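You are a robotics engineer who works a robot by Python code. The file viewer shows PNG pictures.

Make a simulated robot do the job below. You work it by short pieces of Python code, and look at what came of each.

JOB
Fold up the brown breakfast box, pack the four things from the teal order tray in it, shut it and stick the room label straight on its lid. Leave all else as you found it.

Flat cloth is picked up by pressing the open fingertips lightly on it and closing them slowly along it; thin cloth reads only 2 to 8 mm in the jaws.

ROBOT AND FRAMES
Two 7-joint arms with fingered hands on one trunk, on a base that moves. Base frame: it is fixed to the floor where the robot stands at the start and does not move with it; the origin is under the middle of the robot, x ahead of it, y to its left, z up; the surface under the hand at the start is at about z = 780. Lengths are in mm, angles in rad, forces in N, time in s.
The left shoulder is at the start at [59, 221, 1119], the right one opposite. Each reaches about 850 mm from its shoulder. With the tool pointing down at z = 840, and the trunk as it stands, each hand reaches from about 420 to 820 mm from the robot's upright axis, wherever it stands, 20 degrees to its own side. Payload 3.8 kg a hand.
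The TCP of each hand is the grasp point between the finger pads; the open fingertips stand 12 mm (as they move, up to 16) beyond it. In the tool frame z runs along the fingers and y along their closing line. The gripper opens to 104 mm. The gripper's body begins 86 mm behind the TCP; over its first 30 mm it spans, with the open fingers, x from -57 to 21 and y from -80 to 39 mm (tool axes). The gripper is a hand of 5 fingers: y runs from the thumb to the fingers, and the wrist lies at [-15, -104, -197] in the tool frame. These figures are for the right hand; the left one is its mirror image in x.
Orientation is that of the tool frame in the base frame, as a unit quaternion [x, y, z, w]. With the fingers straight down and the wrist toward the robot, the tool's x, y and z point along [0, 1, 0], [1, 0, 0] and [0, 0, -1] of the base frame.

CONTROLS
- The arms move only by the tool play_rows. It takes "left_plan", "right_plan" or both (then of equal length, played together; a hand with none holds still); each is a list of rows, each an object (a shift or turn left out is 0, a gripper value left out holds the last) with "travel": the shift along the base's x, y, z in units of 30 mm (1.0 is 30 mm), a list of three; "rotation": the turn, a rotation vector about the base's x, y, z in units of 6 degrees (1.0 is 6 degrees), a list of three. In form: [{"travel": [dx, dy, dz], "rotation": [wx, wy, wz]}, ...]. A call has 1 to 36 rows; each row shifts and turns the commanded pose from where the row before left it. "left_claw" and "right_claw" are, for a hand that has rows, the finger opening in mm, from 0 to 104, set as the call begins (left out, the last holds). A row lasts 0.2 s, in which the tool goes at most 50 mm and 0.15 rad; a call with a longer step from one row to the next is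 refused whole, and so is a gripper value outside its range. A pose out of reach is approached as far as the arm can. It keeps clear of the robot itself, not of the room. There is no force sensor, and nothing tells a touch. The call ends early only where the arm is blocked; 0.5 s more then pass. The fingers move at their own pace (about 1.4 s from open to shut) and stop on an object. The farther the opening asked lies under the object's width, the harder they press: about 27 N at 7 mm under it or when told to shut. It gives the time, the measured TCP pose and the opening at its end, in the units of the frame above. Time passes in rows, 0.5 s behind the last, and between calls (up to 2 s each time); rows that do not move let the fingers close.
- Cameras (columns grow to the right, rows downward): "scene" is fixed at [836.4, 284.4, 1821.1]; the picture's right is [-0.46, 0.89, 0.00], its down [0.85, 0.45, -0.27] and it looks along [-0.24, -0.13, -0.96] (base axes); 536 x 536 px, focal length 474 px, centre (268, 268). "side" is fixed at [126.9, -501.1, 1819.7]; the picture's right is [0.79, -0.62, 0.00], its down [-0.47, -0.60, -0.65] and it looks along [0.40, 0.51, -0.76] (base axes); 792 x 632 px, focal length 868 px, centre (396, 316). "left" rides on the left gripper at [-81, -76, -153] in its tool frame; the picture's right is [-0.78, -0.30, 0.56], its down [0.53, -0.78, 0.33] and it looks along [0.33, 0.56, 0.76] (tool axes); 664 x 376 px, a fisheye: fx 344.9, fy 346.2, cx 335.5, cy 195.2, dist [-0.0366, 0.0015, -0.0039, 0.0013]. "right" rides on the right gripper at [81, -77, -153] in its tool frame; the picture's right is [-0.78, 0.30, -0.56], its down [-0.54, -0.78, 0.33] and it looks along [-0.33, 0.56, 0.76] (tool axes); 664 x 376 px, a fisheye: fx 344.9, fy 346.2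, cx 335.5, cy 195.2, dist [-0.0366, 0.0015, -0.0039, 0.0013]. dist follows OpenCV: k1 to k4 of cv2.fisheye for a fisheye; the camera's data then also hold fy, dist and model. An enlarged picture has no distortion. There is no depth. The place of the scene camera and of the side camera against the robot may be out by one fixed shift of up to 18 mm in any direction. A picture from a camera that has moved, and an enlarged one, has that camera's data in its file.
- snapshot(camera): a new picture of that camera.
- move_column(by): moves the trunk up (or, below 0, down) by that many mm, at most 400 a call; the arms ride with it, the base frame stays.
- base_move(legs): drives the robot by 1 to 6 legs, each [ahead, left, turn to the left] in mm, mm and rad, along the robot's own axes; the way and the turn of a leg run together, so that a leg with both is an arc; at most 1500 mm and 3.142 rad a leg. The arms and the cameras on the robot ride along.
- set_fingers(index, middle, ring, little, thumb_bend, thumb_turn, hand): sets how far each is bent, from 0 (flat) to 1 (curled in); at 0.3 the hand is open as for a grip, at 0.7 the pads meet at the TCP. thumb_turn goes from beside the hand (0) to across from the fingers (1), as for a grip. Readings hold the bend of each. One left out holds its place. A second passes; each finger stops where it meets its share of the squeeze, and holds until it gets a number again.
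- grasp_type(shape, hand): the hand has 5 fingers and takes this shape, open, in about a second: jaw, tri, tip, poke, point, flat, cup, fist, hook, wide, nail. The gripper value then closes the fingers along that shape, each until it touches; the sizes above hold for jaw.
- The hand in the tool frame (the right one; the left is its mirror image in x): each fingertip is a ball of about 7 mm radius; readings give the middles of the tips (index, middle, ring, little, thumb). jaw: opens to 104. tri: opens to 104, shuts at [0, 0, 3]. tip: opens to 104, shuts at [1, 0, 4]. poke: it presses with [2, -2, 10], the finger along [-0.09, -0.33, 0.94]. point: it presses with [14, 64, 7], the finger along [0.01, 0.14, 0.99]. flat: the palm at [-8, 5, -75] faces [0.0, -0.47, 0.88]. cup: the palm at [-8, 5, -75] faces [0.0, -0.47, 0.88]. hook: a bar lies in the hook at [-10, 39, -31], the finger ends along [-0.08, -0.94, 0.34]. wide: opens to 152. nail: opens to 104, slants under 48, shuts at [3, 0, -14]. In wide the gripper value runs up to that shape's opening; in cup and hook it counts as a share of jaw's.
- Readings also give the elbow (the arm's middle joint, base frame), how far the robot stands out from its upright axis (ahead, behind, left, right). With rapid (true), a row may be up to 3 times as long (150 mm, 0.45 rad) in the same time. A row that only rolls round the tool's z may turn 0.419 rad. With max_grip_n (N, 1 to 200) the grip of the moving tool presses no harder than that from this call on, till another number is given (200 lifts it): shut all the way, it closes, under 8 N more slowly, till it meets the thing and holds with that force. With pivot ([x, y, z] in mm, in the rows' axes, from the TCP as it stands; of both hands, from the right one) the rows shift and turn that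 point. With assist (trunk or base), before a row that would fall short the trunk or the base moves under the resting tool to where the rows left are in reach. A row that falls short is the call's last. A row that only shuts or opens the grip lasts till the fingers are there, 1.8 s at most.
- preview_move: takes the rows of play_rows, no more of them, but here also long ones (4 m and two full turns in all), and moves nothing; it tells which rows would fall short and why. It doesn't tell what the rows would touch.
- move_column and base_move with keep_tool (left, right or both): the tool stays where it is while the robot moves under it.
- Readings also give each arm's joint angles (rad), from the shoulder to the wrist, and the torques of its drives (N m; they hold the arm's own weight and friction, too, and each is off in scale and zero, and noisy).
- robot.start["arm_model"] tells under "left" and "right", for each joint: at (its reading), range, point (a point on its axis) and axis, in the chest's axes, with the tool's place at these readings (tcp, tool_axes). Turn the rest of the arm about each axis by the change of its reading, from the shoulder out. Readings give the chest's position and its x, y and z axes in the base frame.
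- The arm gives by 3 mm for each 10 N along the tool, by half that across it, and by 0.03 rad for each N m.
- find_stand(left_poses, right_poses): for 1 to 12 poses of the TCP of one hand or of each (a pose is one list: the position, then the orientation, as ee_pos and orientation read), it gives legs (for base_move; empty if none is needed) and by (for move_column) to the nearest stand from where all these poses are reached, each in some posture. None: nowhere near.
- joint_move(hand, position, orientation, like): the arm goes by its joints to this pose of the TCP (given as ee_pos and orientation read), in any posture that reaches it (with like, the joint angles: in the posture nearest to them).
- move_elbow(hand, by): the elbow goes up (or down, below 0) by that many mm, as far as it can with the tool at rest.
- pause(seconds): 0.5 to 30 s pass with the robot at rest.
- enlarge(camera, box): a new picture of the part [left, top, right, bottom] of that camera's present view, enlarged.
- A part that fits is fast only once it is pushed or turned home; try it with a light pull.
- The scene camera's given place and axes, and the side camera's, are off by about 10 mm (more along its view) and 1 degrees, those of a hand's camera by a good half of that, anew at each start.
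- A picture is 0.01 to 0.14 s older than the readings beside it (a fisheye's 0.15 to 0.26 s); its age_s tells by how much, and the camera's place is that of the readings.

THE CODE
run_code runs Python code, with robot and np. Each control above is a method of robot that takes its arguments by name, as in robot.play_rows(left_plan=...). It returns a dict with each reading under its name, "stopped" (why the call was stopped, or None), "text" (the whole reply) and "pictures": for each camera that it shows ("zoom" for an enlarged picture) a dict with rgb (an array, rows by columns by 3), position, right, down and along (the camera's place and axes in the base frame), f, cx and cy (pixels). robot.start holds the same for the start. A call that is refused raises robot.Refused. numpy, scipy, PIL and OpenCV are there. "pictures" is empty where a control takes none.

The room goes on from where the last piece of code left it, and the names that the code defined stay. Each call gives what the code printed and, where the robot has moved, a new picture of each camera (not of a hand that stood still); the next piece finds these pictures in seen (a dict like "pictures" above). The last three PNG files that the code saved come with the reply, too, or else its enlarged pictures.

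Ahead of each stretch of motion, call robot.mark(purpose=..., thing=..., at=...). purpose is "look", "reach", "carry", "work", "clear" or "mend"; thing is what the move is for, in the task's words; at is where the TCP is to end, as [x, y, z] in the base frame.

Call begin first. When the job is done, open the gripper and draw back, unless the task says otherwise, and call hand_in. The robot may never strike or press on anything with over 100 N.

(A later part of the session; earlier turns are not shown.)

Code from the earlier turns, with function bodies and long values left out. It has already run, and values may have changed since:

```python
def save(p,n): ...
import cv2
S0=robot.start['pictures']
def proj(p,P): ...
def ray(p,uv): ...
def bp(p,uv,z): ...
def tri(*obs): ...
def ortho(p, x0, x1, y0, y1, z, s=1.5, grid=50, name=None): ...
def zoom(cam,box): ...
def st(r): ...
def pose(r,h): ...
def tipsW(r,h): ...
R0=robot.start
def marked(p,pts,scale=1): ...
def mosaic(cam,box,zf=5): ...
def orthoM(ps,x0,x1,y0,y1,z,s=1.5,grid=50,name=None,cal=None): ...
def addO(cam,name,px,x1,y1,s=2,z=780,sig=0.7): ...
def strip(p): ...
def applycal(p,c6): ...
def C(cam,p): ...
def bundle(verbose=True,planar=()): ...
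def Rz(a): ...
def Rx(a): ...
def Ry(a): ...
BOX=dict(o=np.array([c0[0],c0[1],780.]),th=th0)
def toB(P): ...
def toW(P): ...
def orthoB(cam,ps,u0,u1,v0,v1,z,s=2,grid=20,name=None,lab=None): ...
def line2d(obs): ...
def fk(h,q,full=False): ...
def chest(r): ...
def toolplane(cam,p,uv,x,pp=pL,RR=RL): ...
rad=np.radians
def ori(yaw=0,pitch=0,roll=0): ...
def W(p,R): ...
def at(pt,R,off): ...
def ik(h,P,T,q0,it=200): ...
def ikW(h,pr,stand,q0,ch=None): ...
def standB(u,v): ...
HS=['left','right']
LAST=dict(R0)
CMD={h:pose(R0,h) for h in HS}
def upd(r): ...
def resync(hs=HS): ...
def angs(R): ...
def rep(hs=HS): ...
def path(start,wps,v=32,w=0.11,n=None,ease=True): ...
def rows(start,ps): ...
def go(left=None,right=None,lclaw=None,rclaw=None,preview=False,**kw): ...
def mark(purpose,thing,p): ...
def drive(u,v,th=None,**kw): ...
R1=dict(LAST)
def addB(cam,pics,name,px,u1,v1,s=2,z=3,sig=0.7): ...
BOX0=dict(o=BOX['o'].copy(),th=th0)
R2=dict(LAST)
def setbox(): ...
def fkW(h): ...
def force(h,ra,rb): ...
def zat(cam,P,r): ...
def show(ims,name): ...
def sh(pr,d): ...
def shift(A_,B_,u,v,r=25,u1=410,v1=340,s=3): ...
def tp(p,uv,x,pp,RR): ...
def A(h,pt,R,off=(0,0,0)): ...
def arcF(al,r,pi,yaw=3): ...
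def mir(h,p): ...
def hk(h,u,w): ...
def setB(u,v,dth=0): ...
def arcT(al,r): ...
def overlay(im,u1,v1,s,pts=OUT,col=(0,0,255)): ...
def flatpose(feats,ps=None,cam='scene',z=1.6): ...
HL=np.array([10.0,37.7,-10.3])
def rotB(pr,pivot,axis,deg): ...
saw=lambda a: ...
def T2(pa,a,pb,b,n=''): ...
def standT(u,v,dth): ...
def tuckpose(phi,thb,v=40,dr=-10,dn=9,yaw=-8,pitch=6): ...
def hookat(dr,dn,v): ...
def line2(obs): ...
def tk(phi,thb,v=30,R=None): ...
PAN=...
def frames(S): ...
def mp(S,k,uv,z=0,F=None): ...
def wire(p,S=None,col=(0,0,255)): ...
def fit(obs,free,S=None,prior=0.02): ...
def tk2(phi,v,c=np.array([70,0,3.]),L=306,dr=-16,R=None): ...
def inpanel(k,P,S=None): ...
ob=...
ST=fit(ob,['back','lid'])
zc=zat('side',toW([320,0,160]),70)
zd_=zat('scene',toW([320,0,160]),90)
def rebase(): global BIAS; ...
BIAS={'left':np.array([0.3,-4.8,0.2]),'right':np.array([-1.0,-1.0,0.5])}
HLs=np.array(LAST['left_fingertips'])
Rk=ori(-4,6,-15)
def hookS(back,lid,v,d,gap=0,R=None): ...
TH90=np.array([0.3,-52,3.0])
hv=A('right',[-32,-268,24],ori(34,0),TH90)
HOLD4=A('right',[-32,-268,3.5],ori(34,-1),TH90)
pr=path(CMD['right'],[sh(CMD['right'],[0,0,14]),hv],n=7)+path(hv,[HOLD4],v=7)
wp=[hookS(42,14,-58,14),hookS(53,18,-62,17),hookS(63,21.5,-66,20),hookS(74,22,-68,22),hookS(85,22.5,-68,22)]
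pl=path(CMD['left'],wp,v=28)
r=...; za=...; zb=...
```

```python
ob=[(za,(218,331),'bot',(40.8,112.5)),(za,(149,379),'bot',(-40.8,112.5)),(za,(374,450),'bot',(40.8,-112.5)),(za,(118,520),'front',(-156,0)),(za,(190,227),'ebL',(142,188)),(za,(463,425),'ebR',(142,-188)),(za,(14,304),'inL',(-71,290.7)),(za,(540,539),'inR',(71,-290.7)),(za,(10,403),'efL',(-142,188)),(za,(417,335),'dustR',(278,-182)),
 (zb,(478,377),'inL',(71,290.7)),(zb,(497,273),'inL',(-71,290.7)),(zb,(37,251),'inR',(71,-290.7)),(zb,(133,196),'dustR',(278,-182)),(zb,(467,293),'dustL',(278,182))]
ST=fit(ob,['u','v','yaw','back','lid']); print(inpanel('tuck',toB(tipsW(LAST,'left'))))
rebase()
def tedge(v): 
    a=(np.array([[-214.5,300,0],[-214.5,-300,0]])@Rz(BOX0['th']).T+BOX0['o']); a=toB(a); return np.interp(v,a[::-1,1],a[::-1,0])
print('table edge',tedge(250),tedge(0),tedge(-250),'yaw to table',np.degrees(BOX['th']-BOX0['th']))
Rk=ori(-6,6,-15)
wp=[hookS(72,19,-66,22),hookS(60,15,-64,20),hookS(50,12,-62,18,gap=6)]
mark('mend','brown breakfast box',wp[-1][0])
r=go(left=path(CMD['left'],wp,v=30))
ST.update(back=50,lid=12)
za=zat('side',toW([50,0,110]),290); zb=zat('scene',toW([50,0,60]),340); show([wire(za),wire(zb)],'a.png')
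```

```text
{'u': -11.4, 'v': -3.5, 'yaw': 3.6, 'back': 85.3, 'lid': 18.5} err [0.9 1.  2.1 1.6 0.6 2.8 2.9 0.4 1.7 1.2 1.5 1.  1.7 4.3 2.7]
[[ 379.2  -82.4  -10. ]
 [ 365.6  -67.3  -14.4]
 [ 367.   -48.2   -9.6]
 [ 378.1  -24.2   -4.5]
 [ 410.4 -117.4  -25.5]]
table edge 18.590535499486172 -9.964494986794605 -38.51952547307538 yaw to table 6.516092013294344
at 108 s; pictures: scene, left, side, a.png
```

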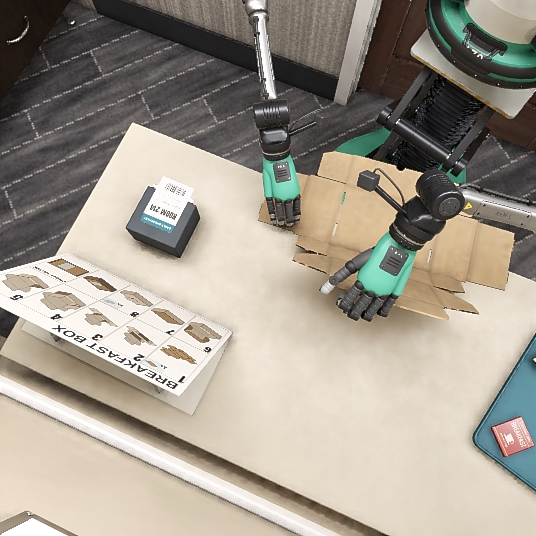

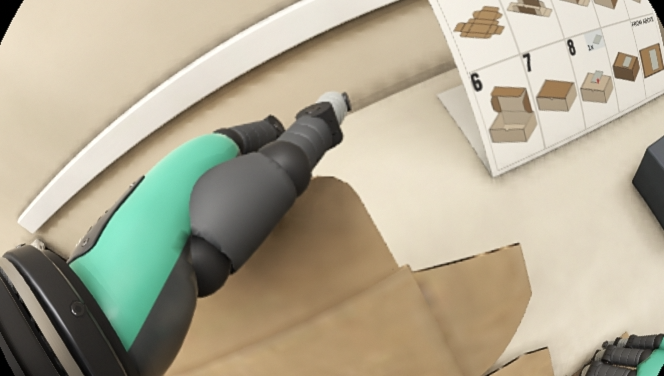

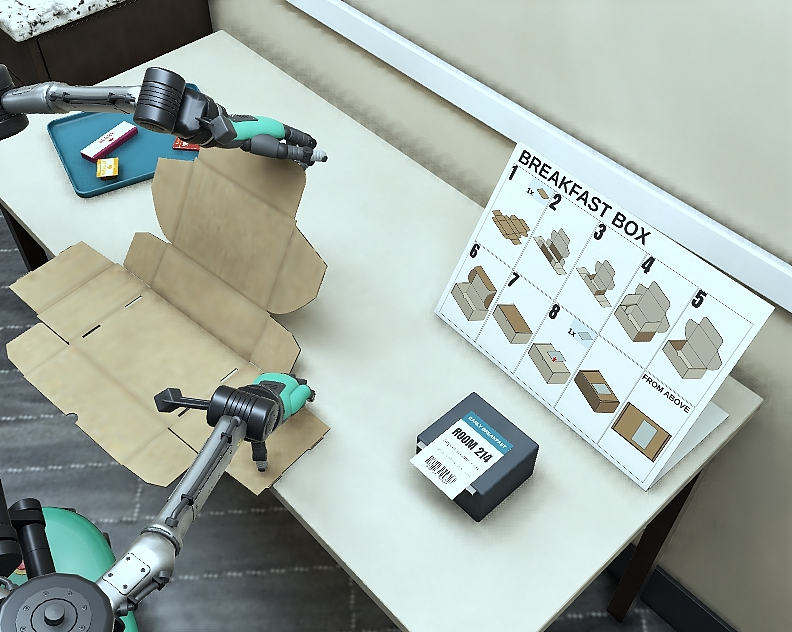

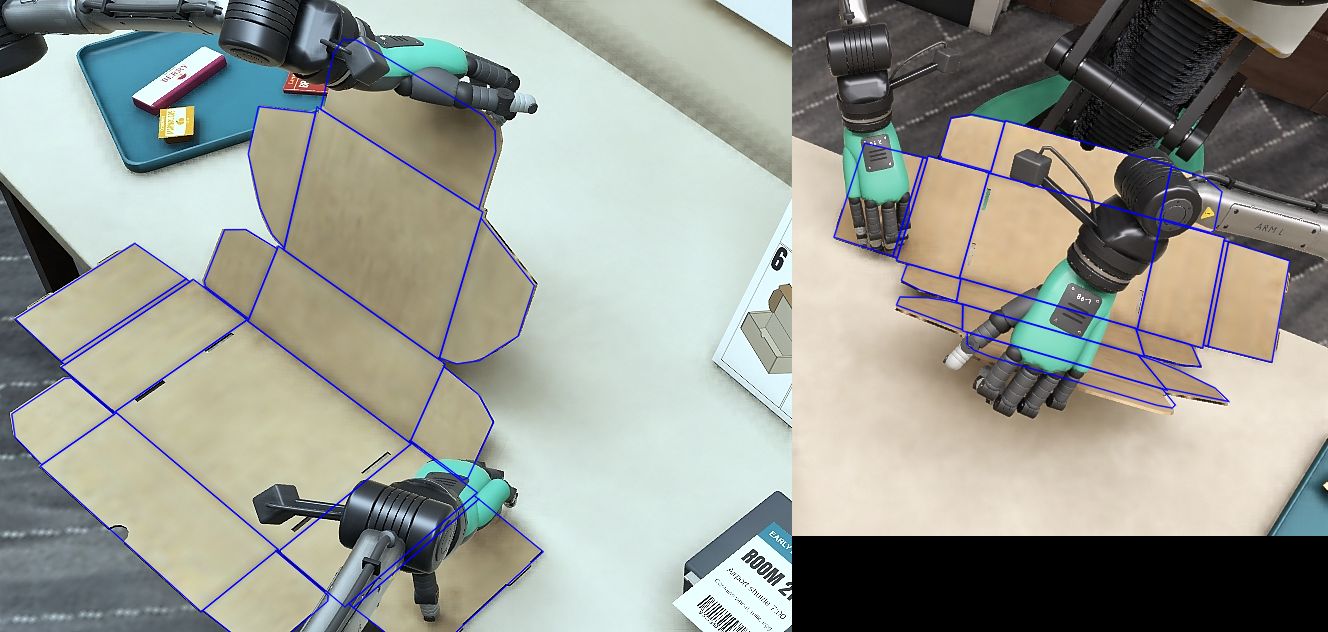

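```python
Rk=ori(-17,6,-15)
FLs=np.array([[11.9,96.7,-24.6],[-11.9,105.2,-19.0],[-32.6,97.9,-25.0],[-53.4,73.9,-33.2],[39.1,56.4,-47.4]])
for ro in [3,5,7]: print((FLs@ori(60,17,ro).T)[:,2].round(1))
RF=ori(60,17,6)
hv=A('right',[5,-122,50],RF,FLs[1])
mark('mend','brown breakfast box',A('right',[5,-122,3],RF,FLs[1])[0])
pl=path(CMD['left'],[hookS(48,10,-78,20,gap=8)],n=6)
r=go(left=pl)
pr=path(CMD['right'],[sh(CMD['right'],[-3,0,35]),sh(hv,[-8,-10,30])],v=25)
r=go(right=pr); r=upd(robot.grasp_type(shape='flat',hand='right')); rep()
ST.update(back=48,lid=10)
za=zat('side',toW([50,0,110]),290); zb=zat('scene',toW([50,0,60]),340); show([wire(za),wire(zb)],'a.png')
```

```text
[52.3 48.2 50.8 50.5 63.8]
[52.6 47.7 49.5 48.5 65. ]
[52.9 47.1 48.2 46.5 66.1]
left tcp [231.3 -80.8 211.7] ypr [-17.1   6.1 -14.8] err [ 0.7 -5.5  0.6] [ 0.2 -0.1 -0. ] w 39.7 hook q [ 1.52  0.57 -1.13  1.53  0.85 -1.27  1.08]
   tips [[259.8, -92.4, 234.4], [269.6, -78.6, 222.2], [267.7, -59.0, 222.5], [263.4, -35.0, 230.6], [261.7, -128.2, 268.3]]
right tcp [ -66.6 -207.4   33.3] ypr [59.6 16.6  6.3] err [-2.4 -2.6  1.2] [-0.3  0.4 -0.3] w 96.0 flat q [ 1.23  1.18 -1.4   1.82  2.24 -0.86 -1.19]
   tips [[-28.9, -132.7, 82.3], [-6.3, -135.0, 75.4], [6.5, -154.9, 72.6], [12.8, -186.5, 76.3], [-81.4, -154.8, 96.0]]
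at 113 s; pictures: scene, right, left, side, a.png
```

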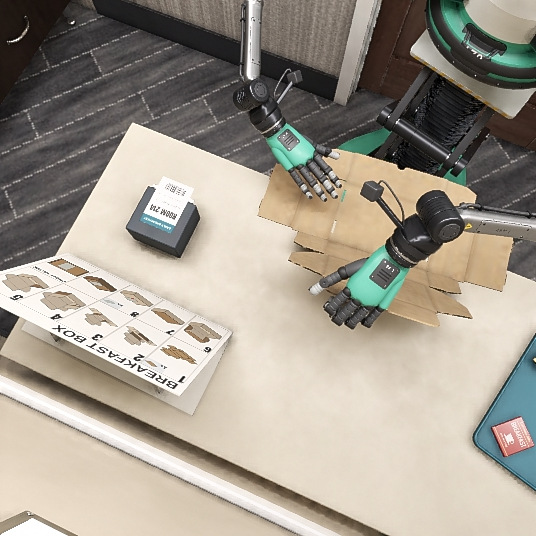

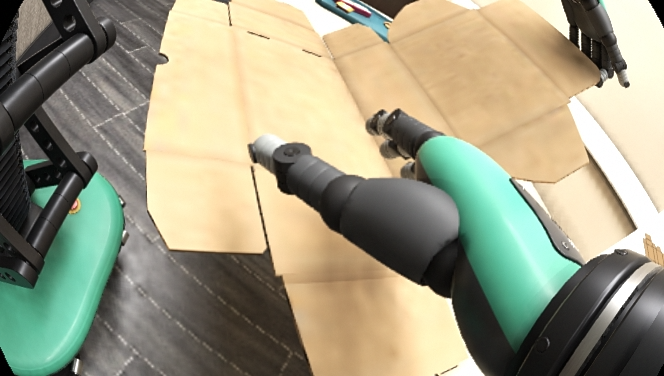

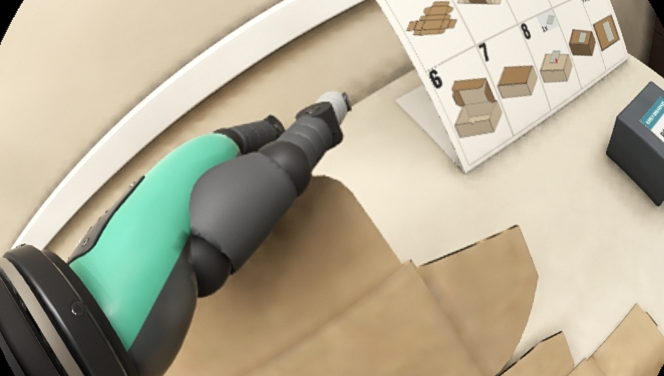

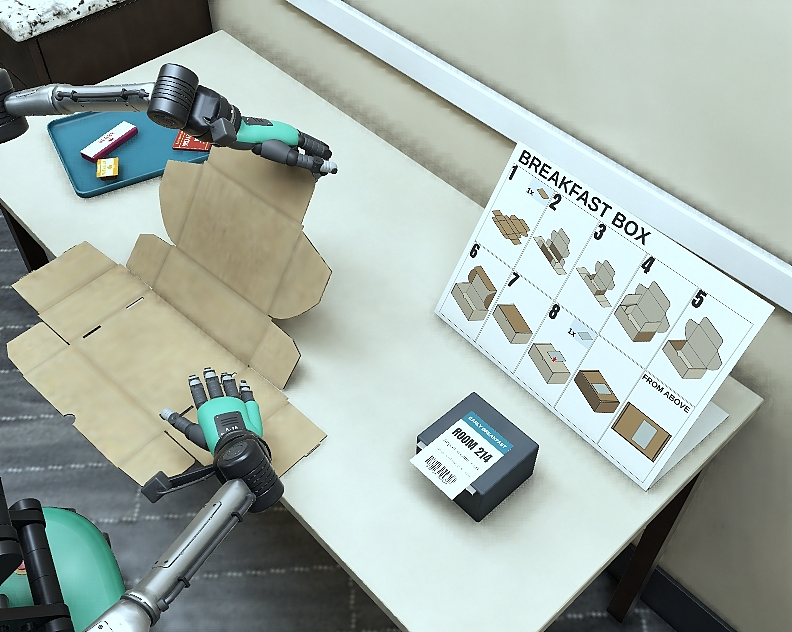

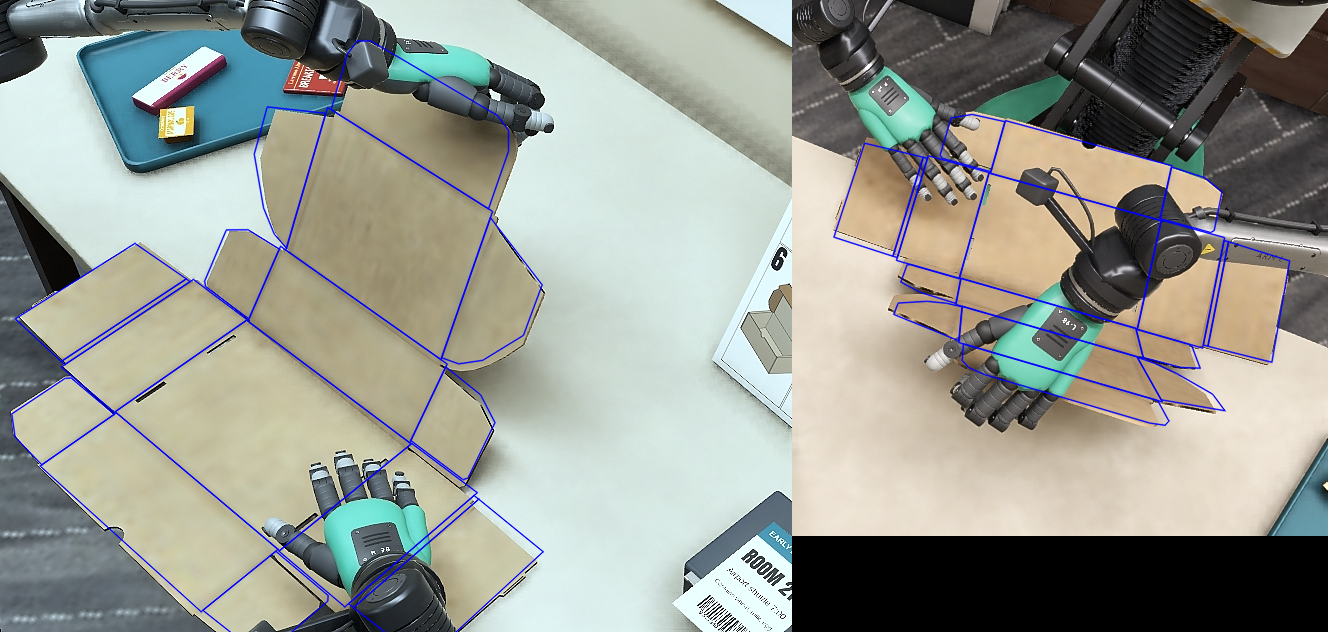

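```python
ob=[(za,(221,344),'bot',(40.8,112.5)),(za,(151,392),'bot',(-40.8,112.5)),(za,(116,533),'front',(-156,0)),(za,(227,231),'ebL',(142,188)),(za,(493,430),'ebR',(142,-188)),(za,(19,318),'inL',(-71,290.7)),(za,(139,243),'inL',(71,290.7)),(za,(536,560),'inR',(71,-290.7)),(za,(11,416),'efL',(-142,188)),(za,(544,293),'dustR',(278,-182)),(za,(272,110),'dustL',(278,182)),
 (zb,(479,362),'inL',(71,290.7)),(zb,(496,260),'inL',(-71,290.7)),(zb,(45,232),'inR',(71,-290.7)),(zb,(97,310),'dustR',(278,-182)),(zb,(427,414),'dustL',(278,182))]
ST=fit(ob,['u','v','yaw','back','lid']); print(inpanel('tuck',toB(tipsW(LAST,'left')))); rebase()
print('table edge',tedge(250),tedge(0),tedge(-120),'yaw to table',np.degrees(BOX['th']-BOX0['th']))
BIAS['right']=np.array([-1.8,-2.0,0.8])
RF=ori(60,17,5)
hv=A('right',[7,-122,20],RF,FLs[1]); HOLD5=A('right',[7,-122,-1.0],RF,FLs[1])
r=go(right=path(CMD['right'],[hv],v=22)+path(hv,[HOLD5],v=8)); rep(['right']); print(LAST['right_fingertips'],LAST['right_joint torques'])
```

```text
{'u': -3.7, 'v': -1.5, 'yaw': -1.0, 'back': 47.8, 'lid': 8.1} err [1.5 1.4 1.3 1.1 1.3 2.5 1.6 1.6 2.9 1.6 1.7 2.3 2.1 5.3 0.8 2. ]
[[ 376.9  -86.1  -12.8]
 [ 372.2  -72.2  -27.5]
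 [ 371.2  -52.6  -25.5]
 [ 375.2  -28.7  -17. ]
 [ 406.5 -121.9    4.1]]
table edge 17.520650771629043 -6.445481861639948 -17.949225525609066 yaw to table 5.475899396479054
right tcp [ -54.1 -195.7  -44.9] ypr [60.  17.8  4.5] err [-1.4 -1.5  4.6] [ 0.6 -0.7 -0.1] w 0.0 flat q [ 1.09  1.08 -1.43  1.69  2.28 -0.74 -1.39]
   tips [[-18.7, -117.4, 9.4], [6.0, -119.6, 7.9], [21.8, -138.9, 8.8], [26.9, -172.1, 7.1], [-65.0, -144.7, 19.9]]
[[12.8, 97.8, -24.8], [-9.7, 107.8, -21.8], [-32.9, 100.3, -27.1], [-54.0, 75.3, -35.1], [40.0, 55.8, -47.1]] [8.22, 5.88, 3.69, 0.85, -0.35, 0.02, 0.04]
at 115 s; pictures: scene, right, side
```

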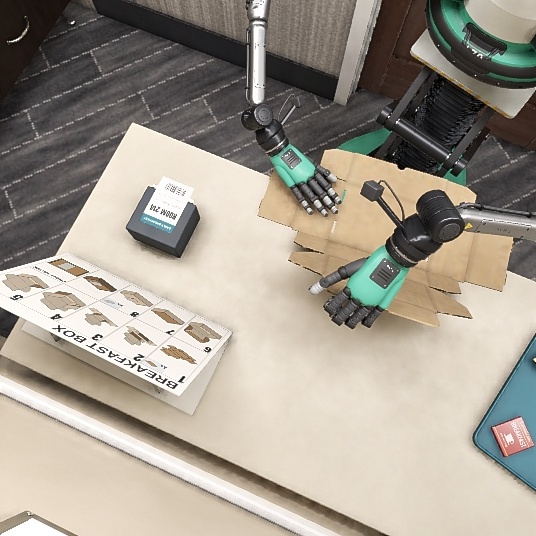

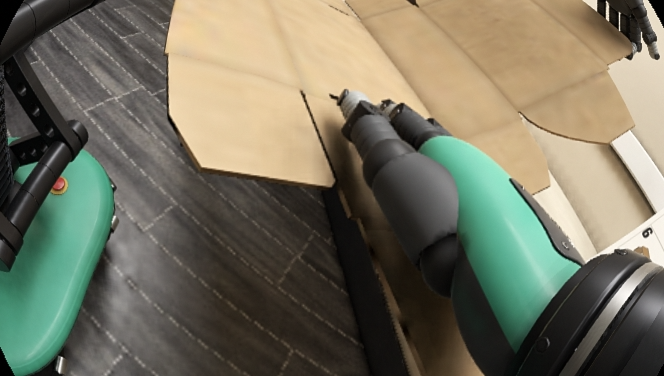

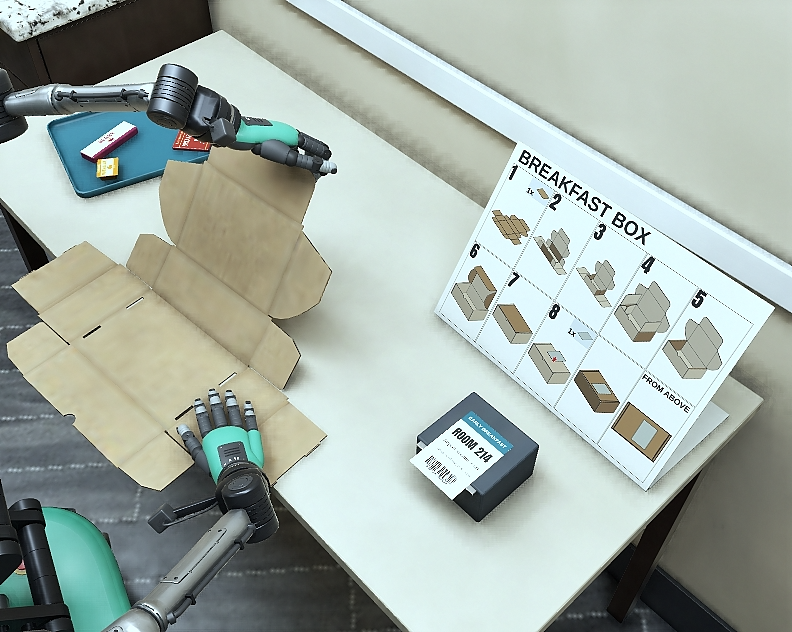

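```python
HOLD5=A('right',[7,-122,-4.5],ori(60,16.5,6.5),FLs[1])
wp=[hookS(56,12,-78,20),hookS(66,15,-80,22),hookS(76,17,-80,22),hookS(85,18.5,-80,22)]
mark('work','brown breakfast box',wp[-1][0])
pl=[CMD['left']]*2+path(CMD['left'],wp,v=28); pr=path(CMD['right'],[HOLD5],n=3)
r=go(left=pl,right=pr,preview=True)
if 'every row' in r['text']:
    r=go(left=pl,right=pr); rep()
    ST.update(back=85,lid=18.5)
    za=zat('side',toW([20,0,110]),290); zb=zat('scene',toW([20,0,60]),340); show([wire(za),wire(zb)],'a.png')
print(toB([*LAST['robot x, y, heading'][:2],780]),np.degrees(LAST['robot x, y, heading'][2]-BOX['th']))
for s in [(-600,20,-5),(-630,40,-5),(-660,40,-5)]:
    S=standT(*s); q=LAST['left_joint angles']; print(s)
    for b in [85,115,146]: o=ikW('left',hookS(b,19,-80,24),S,q); q=o[0]; print('  ',o)
    print('  R',ikW('right',HOLD5,S,LAST['right_joint angles']))
```

```text
every row is in reach
left fingertips at the last pose, as now bent (base frame): [[434.0, 257.0, 1078.0], [440.0, 272.0, 1067.0], [436.0, 291.0, 1067.0], [428.0, 314.0, 1075.0], [442.0, 222.0, 1113.0]]
right fingertips at the last pose, as now bent (base frame): [[380.0, 222.0, 782.0], [404.0, 225.0, 779.0], [423.0, 208.0, 779.0], [433.0, 176.0, 777.0], [339.0, 189.0, 795.0]]
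left tcp [ 13.8 -82.4 275.2] ypr [-16.9   5.8 -15. ] err [ 1.  -5.1 -0.9] [-0.   0.2  0. ] w 39.7 hook q [ 1.6   0.52 -1.09  2.16  0.91 -1.77  1.57]
   tips [[42.5, -93.9, 297.8], [52.2, -80.1, 285.5], [50.3, -60.5, 285.7], [46.0, -36.5, 293.8], [44.6, -129.7, 331.7]]
right tcp [ -53.7 -194.9  -43.2] ypr [60.1 18.2  5.6] err [ 0.2 -0.8  8.5] [ 1.3 -1.4 -0. ] w 96.1 flat q [ 1.09  1.06 -1.42  1.67  2.29 -0.76 -1.39]
   tips [[-18.2, -119.3, 11.8], [6.9, -121.1, 7.4], [22.0, -139.8, 6.8], [28.9, -172.4, 7.5], [-63.9, -144.9, 22.6]]
[-415.43   95.41    0.  ] -21.432214582451696
(-600, 20, -5)
   (array([ 1.69,  0.38, -1.18,  1.5 ,  1.05, -1.28,  0.97]), np.float64(0.0), np.float64(0.0), array([-233.,  292.,  335.]))
   (array([ 1.66,  0.55, -1.32,  2.08,  0.93, -1.37,  1.42]), np.float64(0.0), np.float64(0.0), array([-247.,  340.,  324.]))
   (array([ 1.4 ,  0.55, -1.54,  2.34,  0.5 , -1.44,  1.67]), np.float64(0.0), np.float64(0.0), array([-262.,  341.,  251.]))
  R (array([ 0.94,  0.81, -1.03,  1.29,  2.01, -0.85, -1.15]), np.float64(0.0), np.float64(0.0), array([-414., -413.,  192.]))
(-630, 40, -5)
   (array([ 1.7 ,  0.26, -1.18,  1.3 ,  1.04, -1.23,  0.89]), np.float64(0.0), np.float64(0.0), array([-258.,  279.,  339.]))
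   (array([ 1.65,  0.47, -1.32,  1.94,  0.92, -1.34,  1.35]), np.float64(0.0), np.float64(0.0), array([-270.,  337.,  320.]))
   (array([ 1.4 ,  0.5 , -1.51,  2.21,  0.53, -1.39,  1.62]), np.float64(0.0), np.float64(0.0), array([-286.,  345.,  250.]))
  R (array([ 0.99,  0.71, -0.97,  1.08,  2.  , -0.96, -1.24]), np.float64(0.0), np.float64(0.0), array([-421., -372.,  188.]))
(-660, 40, -5)
   (array([ 1.72,  0.2 , -1.17,  1.13,  1.06, -1.19,  0.79]), np.float64(0.0), np.float64(0.0), array([-287.,  260.,  343.]))
   (array([ 1.63,  0.45, -1.29,  1.83,  0.92, -1.31,  1.27]), np.float64(0.0), np.float64(0.0), array([-299.,  331.,  315.]))
   (array([ 1.38,  0.5 , -1.46,  2.13,  0.55, -1.33,  1.54]), np.float64(0.0), np.float64(0.0), array([-318.,  347.,  247.]))
  R (array([ 1.06,  0.58, -0.94,  0.85,  1.98, -1.03, -1.3 ]), np.float64(0.0), np.float64(0.0), array([-421., -343.,  190.]))
at 119 s; pictures: scene, right, left, side, a.png
```

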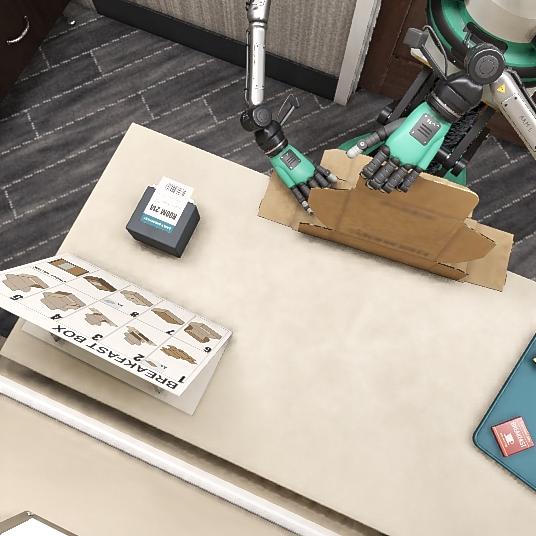

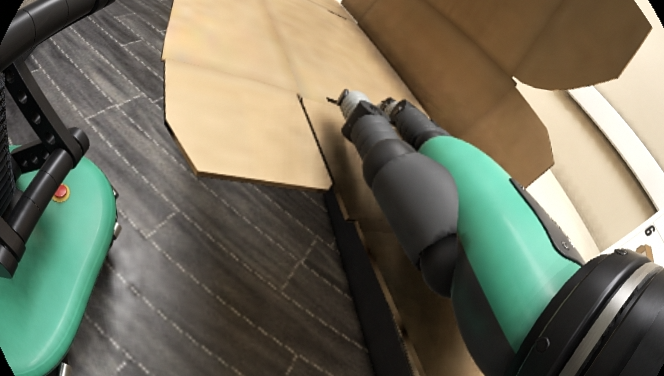

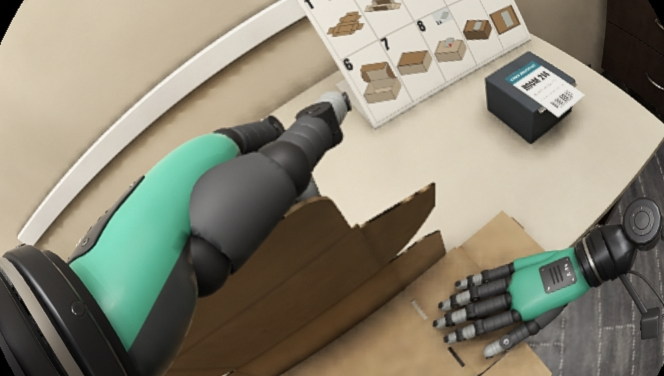

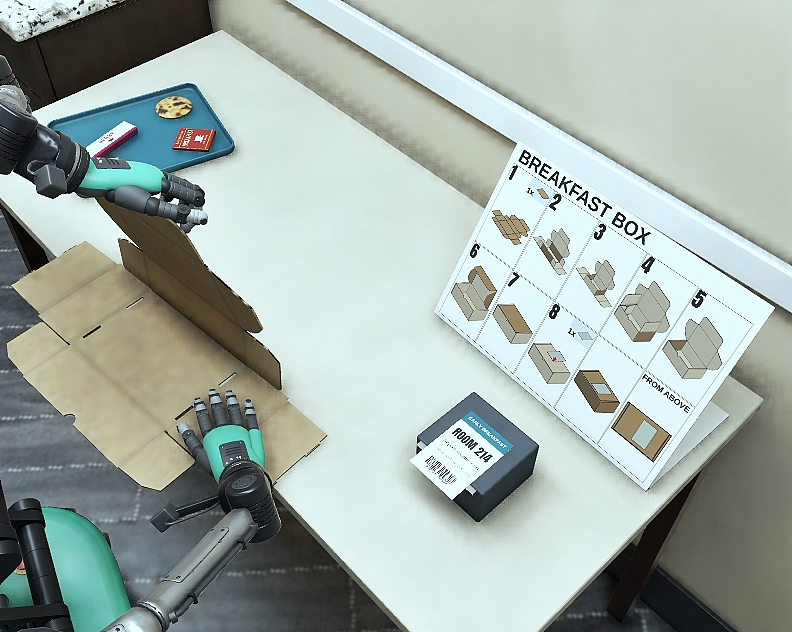

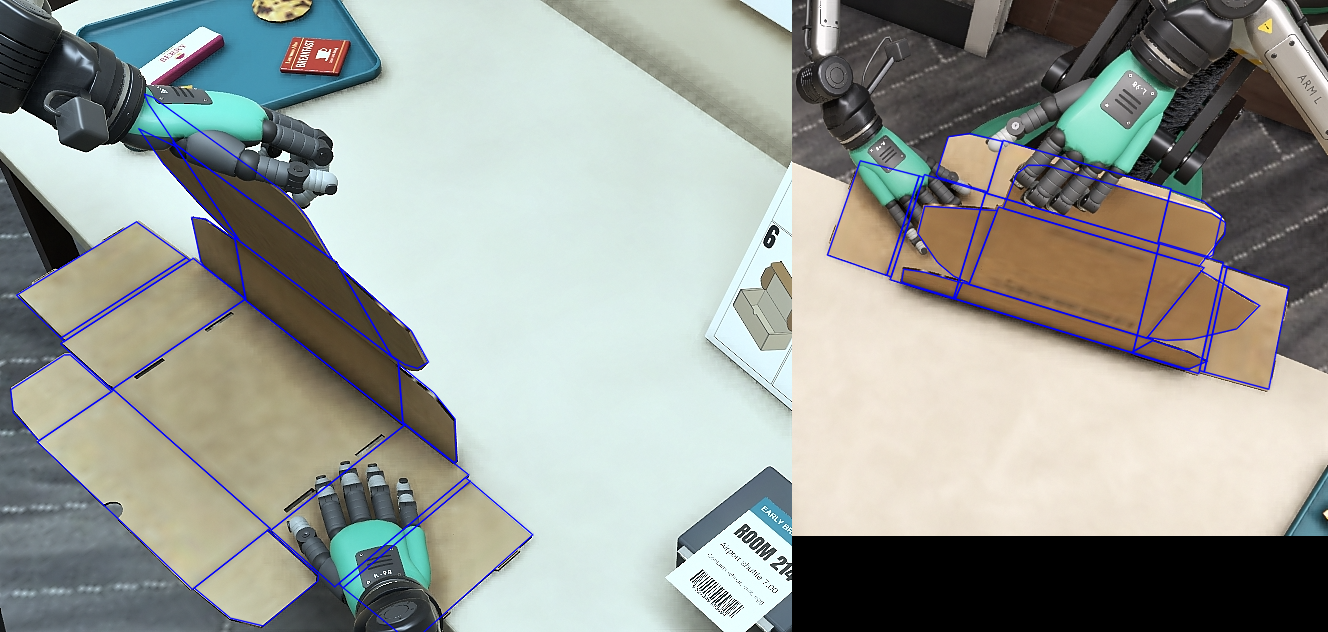

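```python
z=C('scene',zoom('scene',[150,0,450,300])); show([z],'a.png')
p=C('scene',S0['scene'])
for uv in [(200,35),(262,72),(330,104),(440,112),(520,150)]: print(uv,toB(bp(p,uv,0)).round(0))
print(LAST['stands out'])
```

```text
(200, 35) [-970. -920. -780.]
(262, 72) [-871. -590. -780.]
(330, 104) [-808. -256. -780.]
(440, 112) [-919.  213. -780.]
(520, 150) [-844.  579. -780.]
[533.0, 375.0, 407.0, 531.0]
at 119 s; pictures: a.png
```

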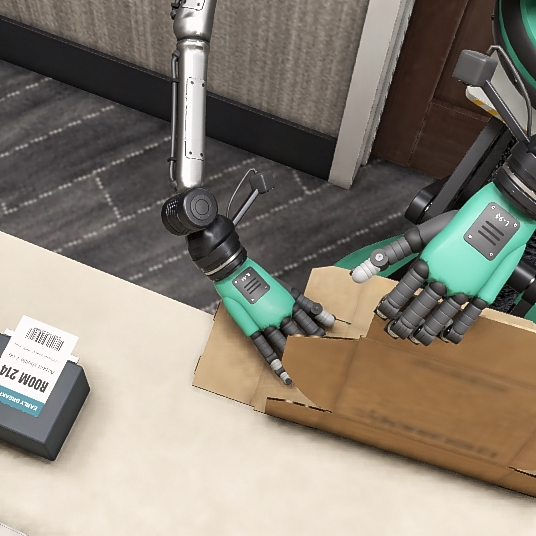

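```python
def toT(P): return (np.asarray(P,float)-BOX0['o'])@Rz(BOX0['th'])
for uv in [(20,66),(200,141),(325,180),(348,189),(385,160),(420,170)]: print(uv,toT(bp(z,uv,0)).round(0))
z2=C('scene',zoom('scene',[336,0,536,200])); z3=C('side',zoom('side',[0,400,290,632])); show([z2,z3],'a.png')
print('robot',toT([*LAST['robot x, y, heading'][:2],780]),np.degrees(LAST['robot x, y, heading'][2]-BOX0['th']),'box',toT(BOX['o']))
print([ (k,R_['stands out']) for k,R_ in [('0',R0),('1',R1),('2',R2)]], LAST['chest position'],LAST['chest axes'],toT(LAST['left_elbow']),toT(LAST['right_elbow']))
```

```text
(20, 66) [-1006. -1171.  -780.]
(200, 141) [-986. -661. -780.]
(325, 180) [-1007.  -335.  -780.]
(348, 189) [-1006.  -274.  -780.]
(385, 160) [-1119.  -219.  -780.]
(420, 170) [-1127.  -130.  -780.]
robot [-630.72   50.17    0.  ] -15.956315185972642 box [-208.08   -5.16    0.  ]
[('0', [665.0, 317.0, 517.0, 412.0]), ('1', [665.0, 339.0, 518.0, 412.0]), ('2', [675.0, 339.0, 463.0, 412.0])] [-27.9, 361.0, 1126.9] [[0.9648, -0.2011, -0.1693], [0.204, 0.979, -0.0003], [0.1658, -0.0342, 0.9856]] [-222.04  290.02  315.3 ] [-569.88 -448.74  242.7 ]
at 119 s; pictures: a.png
```

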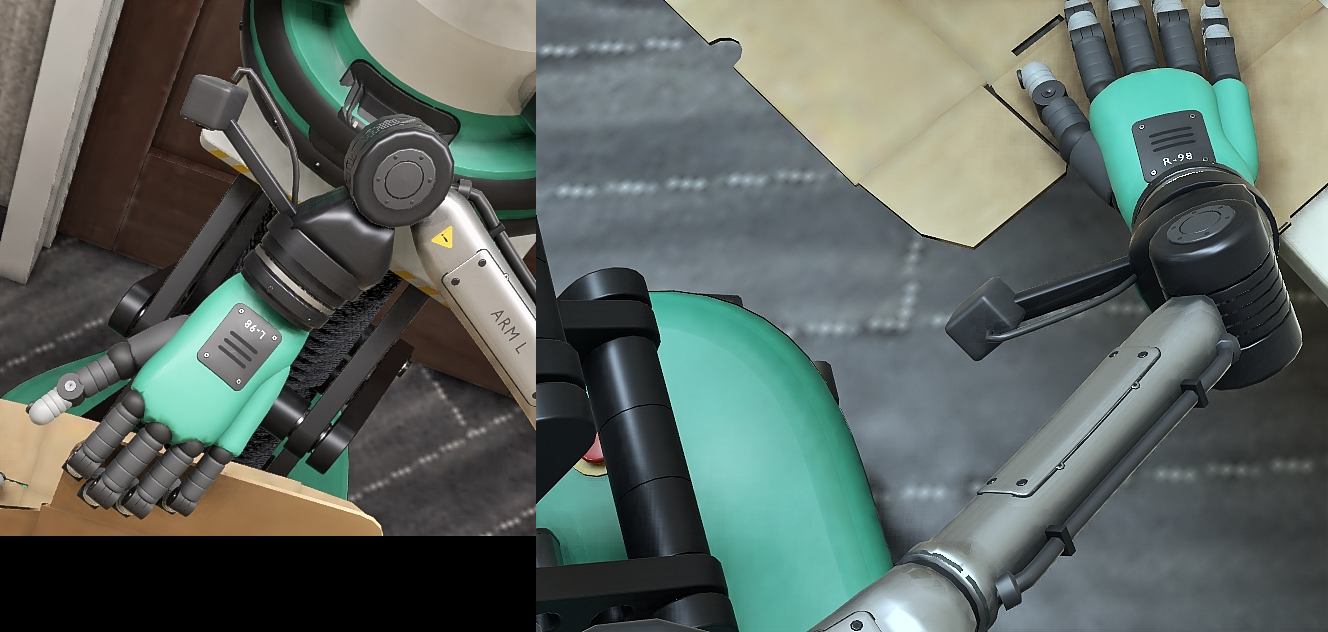

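```python
MCP=np.array([[12.6,30.6,-81],[-10,33,-82],[-31,28,-84],[-48,17,-84.]]); LK=np.array([[48,25,15.5],[51,28,17],[49,26,16],[41,20,15.]])
def capsules(h,tips):
    "capsules (a,b,r,name) in the tool frame"
    T=np.array(tips,float)*([-1,1,1] if h=='left' else 1); out=[]
    for i in range(4):
        d=T[i]-MCP[i]; L=np.hypot(d[1],d[2]); l=LK[i]; fs=np.linspace(0,1.9,96)
        ey=-l[1]*np.sin(fs)-l[2]*np.sin(1.75*fs); ez=l[0]+l[1]*np.cos(fs)+l[2]*np.cos(1.75*fs); k=np.argmin(abs(np.hypot(ey,ez)-L)); f=fs[k]
        a=np.arctan2(d[1],d[2])-np.arctan2(ey[k],ez[k])
        P=MCP[i]+l[0]*np.array([0,np.sin(a),np.cos(a)]); Dp=P+l[1]*np.array([0,np.sin(a-f),np.cos(a-f)])
        P[0]+=0.55*d[0]; Dp[0]+=0.83*d[0]; nm='imrl'[i]
        out+=[(MCP[i],P,9.5,nm+'1'),(P,Dp,8.5,nm+'2'),(Dp,T[i],7.3,nm+'3'),(np.array([-15+(MCP[i][0]+17)*0.55,-52,-130]),MCP[i]+[0,-6,-4],15,'palm')]
    b=np.array([6,-22,-95.]); d=T[4]-b; L=np.linalg.norm(d); bow=np.array([0.3,-0.75,0.6]); bow-=d*(bow@d)/L**2; bow/=np.linalg.norm(bow); hgt=np.sqrt(max(0,106**2-L*L))*0.36
    m=b+0.5*d+bow*hgt*0.9; ip=b+0.8*d+bow*hgt*0.75
    out+=[(b,m,14.5,'t1'),(m,ip,10.5,'t2'),(ip,T[4],8,'t3'),(np.array([-15,-66,-146.]),np.array([-15,-85,-172.]),34,'flange'),(np.array([-15,-104,-197.]),np.array([-15,-105,-198.]),52,'wrist'),(np.array([86,-85,-164.]),np.array([86,-86,-165.]),24,'cam'),(np.array([-15,-85,-172.]),np.array([86,-85,-164.]),8,'bracket')]
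    s=np.array([-1,1,1]) if h=='left' else 1
    return [(a*s,b*s,r,n) for a,b,r,n in out]
def spheres(h,pr,tips):
    P=[];R_=[];N=[]
    for a,b,r,n in capsules(h,tips):
        k=max(2,int(np.linalg.norm(b-a)/4)+1)
        for t in np.linspace(0,1,k): P.append(a+(b-a)*t);R_.append(r);N.append(n)
    return toB(pr[0]+np.array(P)@pr[1].T)+BIAS[h],np.array(R_),np.array(N)
def polyd(Q,poly):
    poly=np.asarray(poly,float); a=poly; b=np.roll(poly,-1,0); ab=b-a
    t=np.clip(((Q[:,None,:]-a)*ab).sum(-1)/(ab**2).sum(-1),0,1); d=np.linalg.norm(Q[:,None,:]-a-t[...,None]*ab,axis=-1).min(1)
    cr=ab[:,0]*(Q[:,None,1]-a[:,1])-ab[:,1]*(Q[:,None,0]-a[:,0]); ins=(cr>=0).all(1)|(cr<=0).all(1); return np.where(ins,0,d)
def clear(h,pr,tips,S=None,lim=12,skip=(),table=True):
    P,R_,N=spheres(h,pr,tips); F=frames(S or ST); out={}
    for k in PAN:
        if k in skip: continue
        R,t=F[k]; Q=(P-t)@R; d=np.hypot(polyd(Q[:,:2],PAN[k][3]),Q[:,2])-R_-0.8
        for n in set(N[d<lim]): out[k+':'+str(n)]=int(round(d[N==n].min()))
    if table:
        Tq=toT(toW(P)); d=np.hypot(np.maximum(0,-215-Tq[:,0]),np.maximum(0,np.maximum(Tq[:,2],-25-Tq[:,2])))-R_
        for n in set(N[d<lim]): out['table:'+str(n)]=int(round(d[N==n].min()))
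    return dict(sorted(out.items(),key=lambda x:x[1]))
def handgap(pl,tl,pr,tr):
    P,R_,N=spheres('left',pl,tl); Q,S_,M_=spheres('right',pr,tr); d=np.linalg.norm(P[:,None]-Q[None],axis=-1)-R_[:,None]-S_[None]; i,j=np.unravel_index(d.argmin(),d.shape); return int(d.min()),str(N[i]),str(M_[j])
def drawhand(im,p,h,pr,tips,col=(255,0,0)):
    for a,b,r,n in capsules(h,tips):
        for X in (a,b):
            Wp=pr[0]+pr[1]@X; c=proj(p,Wp); cv2.circle(im,(int(c[0]),int(c[1])),int(r*p['f']/((Wp-p['position'])@p['along'])),col,1,cv2.LINE_AA)
    return im
ims=[]
for p in (za,zb):
    im=np.asarray(p['rgb']).astype(np.uint8).copy()
    for h in HS: drawhand(im,p,h,pose(LAST,h),LAST[h+'_fingertips'])
    ims.append(im)
show(ims,'a.png')
FRs=np.array(LAST['right_fingertips'])
for b in [130,140,146,150]: print(b,clear('right',pose(LAST,'right'),FRs,dict(ST,back=b,lid=15),lim=10,skip=('bot','sideR','stripR','inR'),table=False))
def standTab(u,v,dth): p=np.array([u,v,0])@Rz(BOX0['th']).T+BOX0['o']; return (p[0],p[1],BOX0['th']+rad(dth))
plan=[(85,18.5,22,6,-17),(95,19,24,-2,-22),(105,19,30,-12,-28),(115,18,45,-22,-34),(125,17,65,-22,-40),(135,16,85,-18,-45),(146,15,100,-12,-50)]
for S in [LAST['robot x, y, heading'],standTab(-655,60,0),standTab(-655,100,8)]:
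    q=LAST['left_joint angles']
    for b,l,d,pi,yw in plan:
        p_=hookS(b,l,-72,d,R=ori(yw,pi,-15)); o=ikW('left',p_,S,q); q=o[0]; print(b,o[0],o[1],o[3],toB(p_[0]+p_[1]@[15,-104,-197]).round(0))
    print('R',ikW('right',HOLD5,S,LAST['right_joint angles']))
for b,l,d,pi,yw in plan:
    p_=hookS(b,l,-72,d,R=ori(yw,pi,-15)); print(b,clear('left',p_,HLs,dict(ST,back=b,lid=l),lim=8),handgap(p_,HLs,HOLD5,FRs))
```

```text
130 {'efR:t2': 6, 'efR:t1': 7, 'efR:t3': 9}
140 {'efR:t2': 6, 'efR:t1': 7, 'efR:t3': 9}
146 {'efR:t2': 6, 'efR:t1': 7, 'efR:t3': 9}
150 {'dustR:i1': 5, 'dustR:palm': 5, 'efR:t2': 6, 'efR:t1': 7, 'dustR:i2': 7, 'ebR:l2': 8, 'efR:t3': 9, 'ebR:l3': 9, 'ebR:r1': 9, 'ebR:r2': 10}
85 [ 1.88  0.66 -1.34  2.2   1.08 -1.58  1.68] 0.0 [  6. 334. 381.] [-88.  27. 451.]
95 [ 2.    0.68 -1.4   2.25  1.32 -1.48  1.68] 0.0 [ -0. 341. 407.] [-106.   34.  459.]
105 [ 2.    0.67 -1.41  2.25  1.51 -1.41  1.57] 0.0 [  0. 340. 407.] [-107.   32.  454.]
115 [ 1.93  0.65 -1.43  2.21  1.63 -1.37  1.41] 0.0 [  6. 332. 390.] [-92.  20. 433.]
125 [ 1.85  0.65 -1.48  2.26  1.54 -1.32  1.35] 0.0 [  9. 331. 368.] [-100.   21.  393.]
135 [ 1.73  0.67 -1.53  2.34  1.34 -1.26  1.33] 0.0 [  9. 337. 338.] [-113.   31.  349.]
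146 [ 1.57  0.71 -1.57  2.41  1.07 -1.21  1.31] 0.0 [  3. 350. 298.] [-128.   48.  301.]
R (array([ 0.85,  1.01, -1.11,  1.66,  2.07, -0.86, -1.25]), np.float64(0.0), np.float64(0.0), array([-412., -394.,  209.]))
85 [ 1.84  0.28 -1.33  1.88  1.03 -1.45  1.49] 0.0 [-67. 346. 374.] [-88.  27. 451.]
95 [ 1.93  0.31 -1.38  1.94  1.27 -1.38  1.47] 0.0 [-72. 356. 399.] [-106.   34.  459.]
105 [ 1.94  0.31 -1.4   1.94  1.48 -1.35  1.35] 0.0 [-73. 356. 401.] [-107.   32.  454.]
115 [ 1.9   0.27 -1.43  1.89  1.64 -1.35  1.18] 0.0 [-69. 345. 388.] [-92.  20. 433.]
125 [ 1.82  0.28 -1.48  1.94  1.57 -1.3   1.11] 0.0 [-67. 347. 365.] [-100.   21.  393.]
135 [ 1.73  0.32 -1.53  2.03  1.41 -1.22  1.09] 0.0 [-66. 357. 336.] [-113.   31.  349.]
146 [ 1.59  0.37 -1.57  2.11  1.19 -1.15  1.06] 0.0 [-72. 372. 297.] [-128.   48.  301.]
R (array([ 0.6 ,  1.38, -1.  ,  1.76,  2.43, -0.7 , -1.5 ]), np.float64(0.0), np.float64(0.0), array([-380., -404.,  274.]))
85 [ 1.88 -0.02 -1.37  1.64  1.03 -1.37  1.45] 0.0 [-95. 349. 384.] [-88.  27. 451.]
95 [ 1.96  0.02 -1.4   1.71  1.27 -1.32  1.41] 0.0 [-99. 359. 407.] [-106.   34.  459.]
105 [ 1.96  0.02 -1.42  1.71  1.49 -1.3   1.28] 0.0 [-99. 359. 408.] [-107.   32.  454.]
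115 [ 1.92 -0.02 -1.44  1.64  1.65 -1.33  1.09] 0.0 [-97. 347. 393.] [-92.  20. 433.]
125 [ 1.84 -0.02 -1.49  1.7   1.59 -1.28  1.03] 0.0 [-93. 349. 369.] [-100.   21.  393.]
135 [ 1.74  0.02 -1.54  1.79  1.45 -1.2   1.01] 0.0 [-91. 360. 339.] [-113.   31.  349.]
146 [ 1.61  0.07 -1.59  1.88  1.23 -1.12  0.99] 0.0 [-94. 375. 299.] [-128.   48.  301.]
R (array([ 1.1 ,  1.63, -1.67,  1.74,  2.86, -0.72, -1.88]), np.float64(0.1), np.float64(0.0), array([-344., -364.,  329.]))
85 {'tuck:i3': 0, 'tuck:l3': 3, 'tuck:r3': 5, 'tuck:m3': 7} (266, 'm3', 'i1')
95 {'tuck:i3': 0, 'tuck:m3': 4, 'tuck:r3': 5} (244, 'm3', 'i1')
105 {'tuck:i3': 0, 'tuck:m3': 1, 'tuck:r3': 5} (218, 'm2', 'i1')
115 {'tuck:m3': 0, 'tuck:i3': 3, 'tuck:r3': 7} (184, 'm2', 'i1')
125 {'tuck:m3': 0, 'tuck:i3': 4, 'lid:m3': 6, 'lid:m2': 7, 'tuck:m2': 7, 'tuck:i2': 8} (151, 'm2', 'i1')
135 {'lid:m3': 0, 'tuck:m3': 3, 'lid:m2': 6, 'tuck:i3': 6, 'lid:r3': 7} (122, 'm2', 'i1')
146 {'lid:m3': 0, 'lid:m2': 5, 'lid:r3': 6} (93, 'm2', 't3')
at 119 s; pictures: a.png
```

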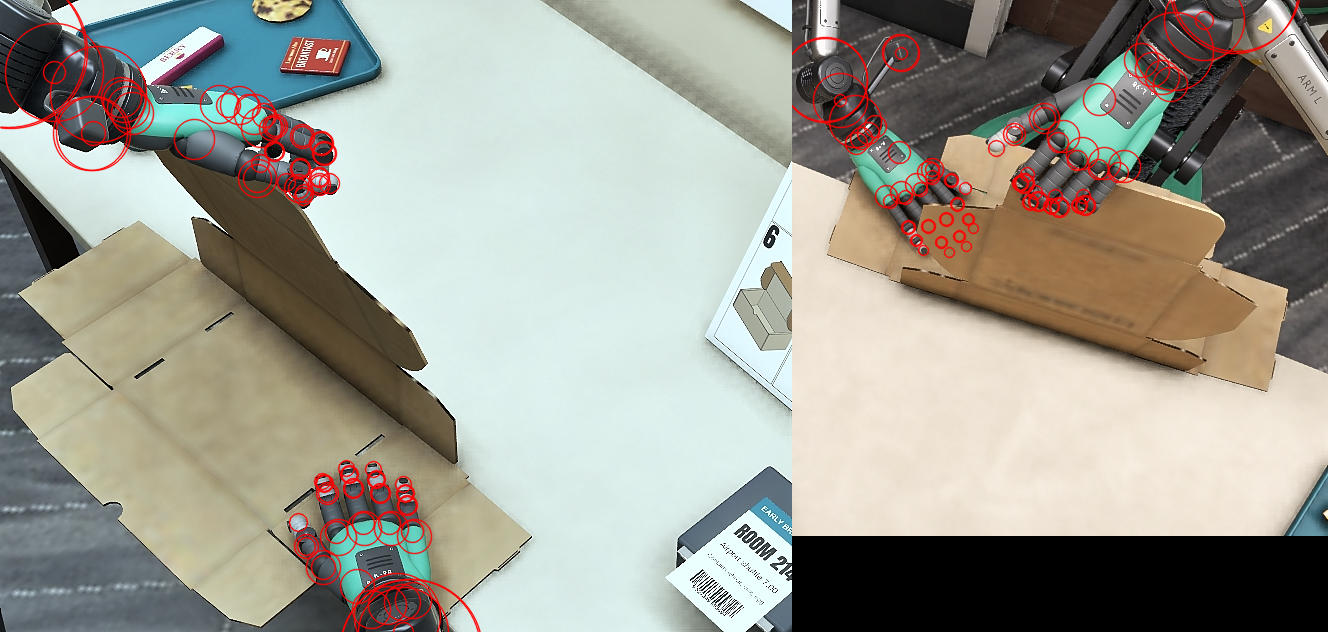

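```python
PLN=[hookS(b,l,-72,d,R=ori(yw,pi,-15)) for b,l,d,pi,yw in plan]
pl=path(CMD['left'],PLN[1:5],v=24)
mark('work','brown breakfast box',PLN[-1][0])
r=go(left=pl,preview=True)
if 'every row' in r['text']:
    r=go(left=pl); rep()
    ST.update(back=125,lid=17)
    za=zat('side',toW([-30,0,80]),290); zb=zat('scene',toW([-30,0,60]),340); show([wire(za),wire(zb)],'a.png')
```

```text
every row is in reach
left fingertips at the last pose, as now bent (base frame): [[288.0, 243.0, 968.0], [296.0, 256.0, 956.0], [303.0, 274.0, 959.0], [311.0, 296.0, 970.0], [289.0, 200.0, 995.0]]
left tcp [-128.5  -51.5  182.9] ypr [-40.2 -21.8 -14.8] err [-0.1 -2.7 -0.2] [ 0.1 -0.2 -0.2] w 40.0 hook q [ 1.43  0.54 -1.12  2.26  1.34 -1.65  1.31]
   tips [[-104.9, -81.2, 188.2], [-93.8, -69.6, 175.6], [-84.9, -52.3, 178.7], [-73.0, -32.7, 190.4], [-109.6, -122.5, 215.5]]
right tcp [ -53.9 -195.3  -42.9] ypr [60.3 18.3  5.6] err [-0.  -1.2  8.8] [ 1.4 -1.5  0.1] w 96.1 flat q [ 1.09  1.07 -1.42  1.68  2.29 -0.76 -1.39]
   tips [[-18.6, -119.7, 12.3], [7.0, -121.1, 6.7], [21.7, -140.1, 7.2], [29.3, -171.3, 10.9], [-64.2, -145.4, 23.0]]
at 122 s; pictures: scene, left, side, a.png
```

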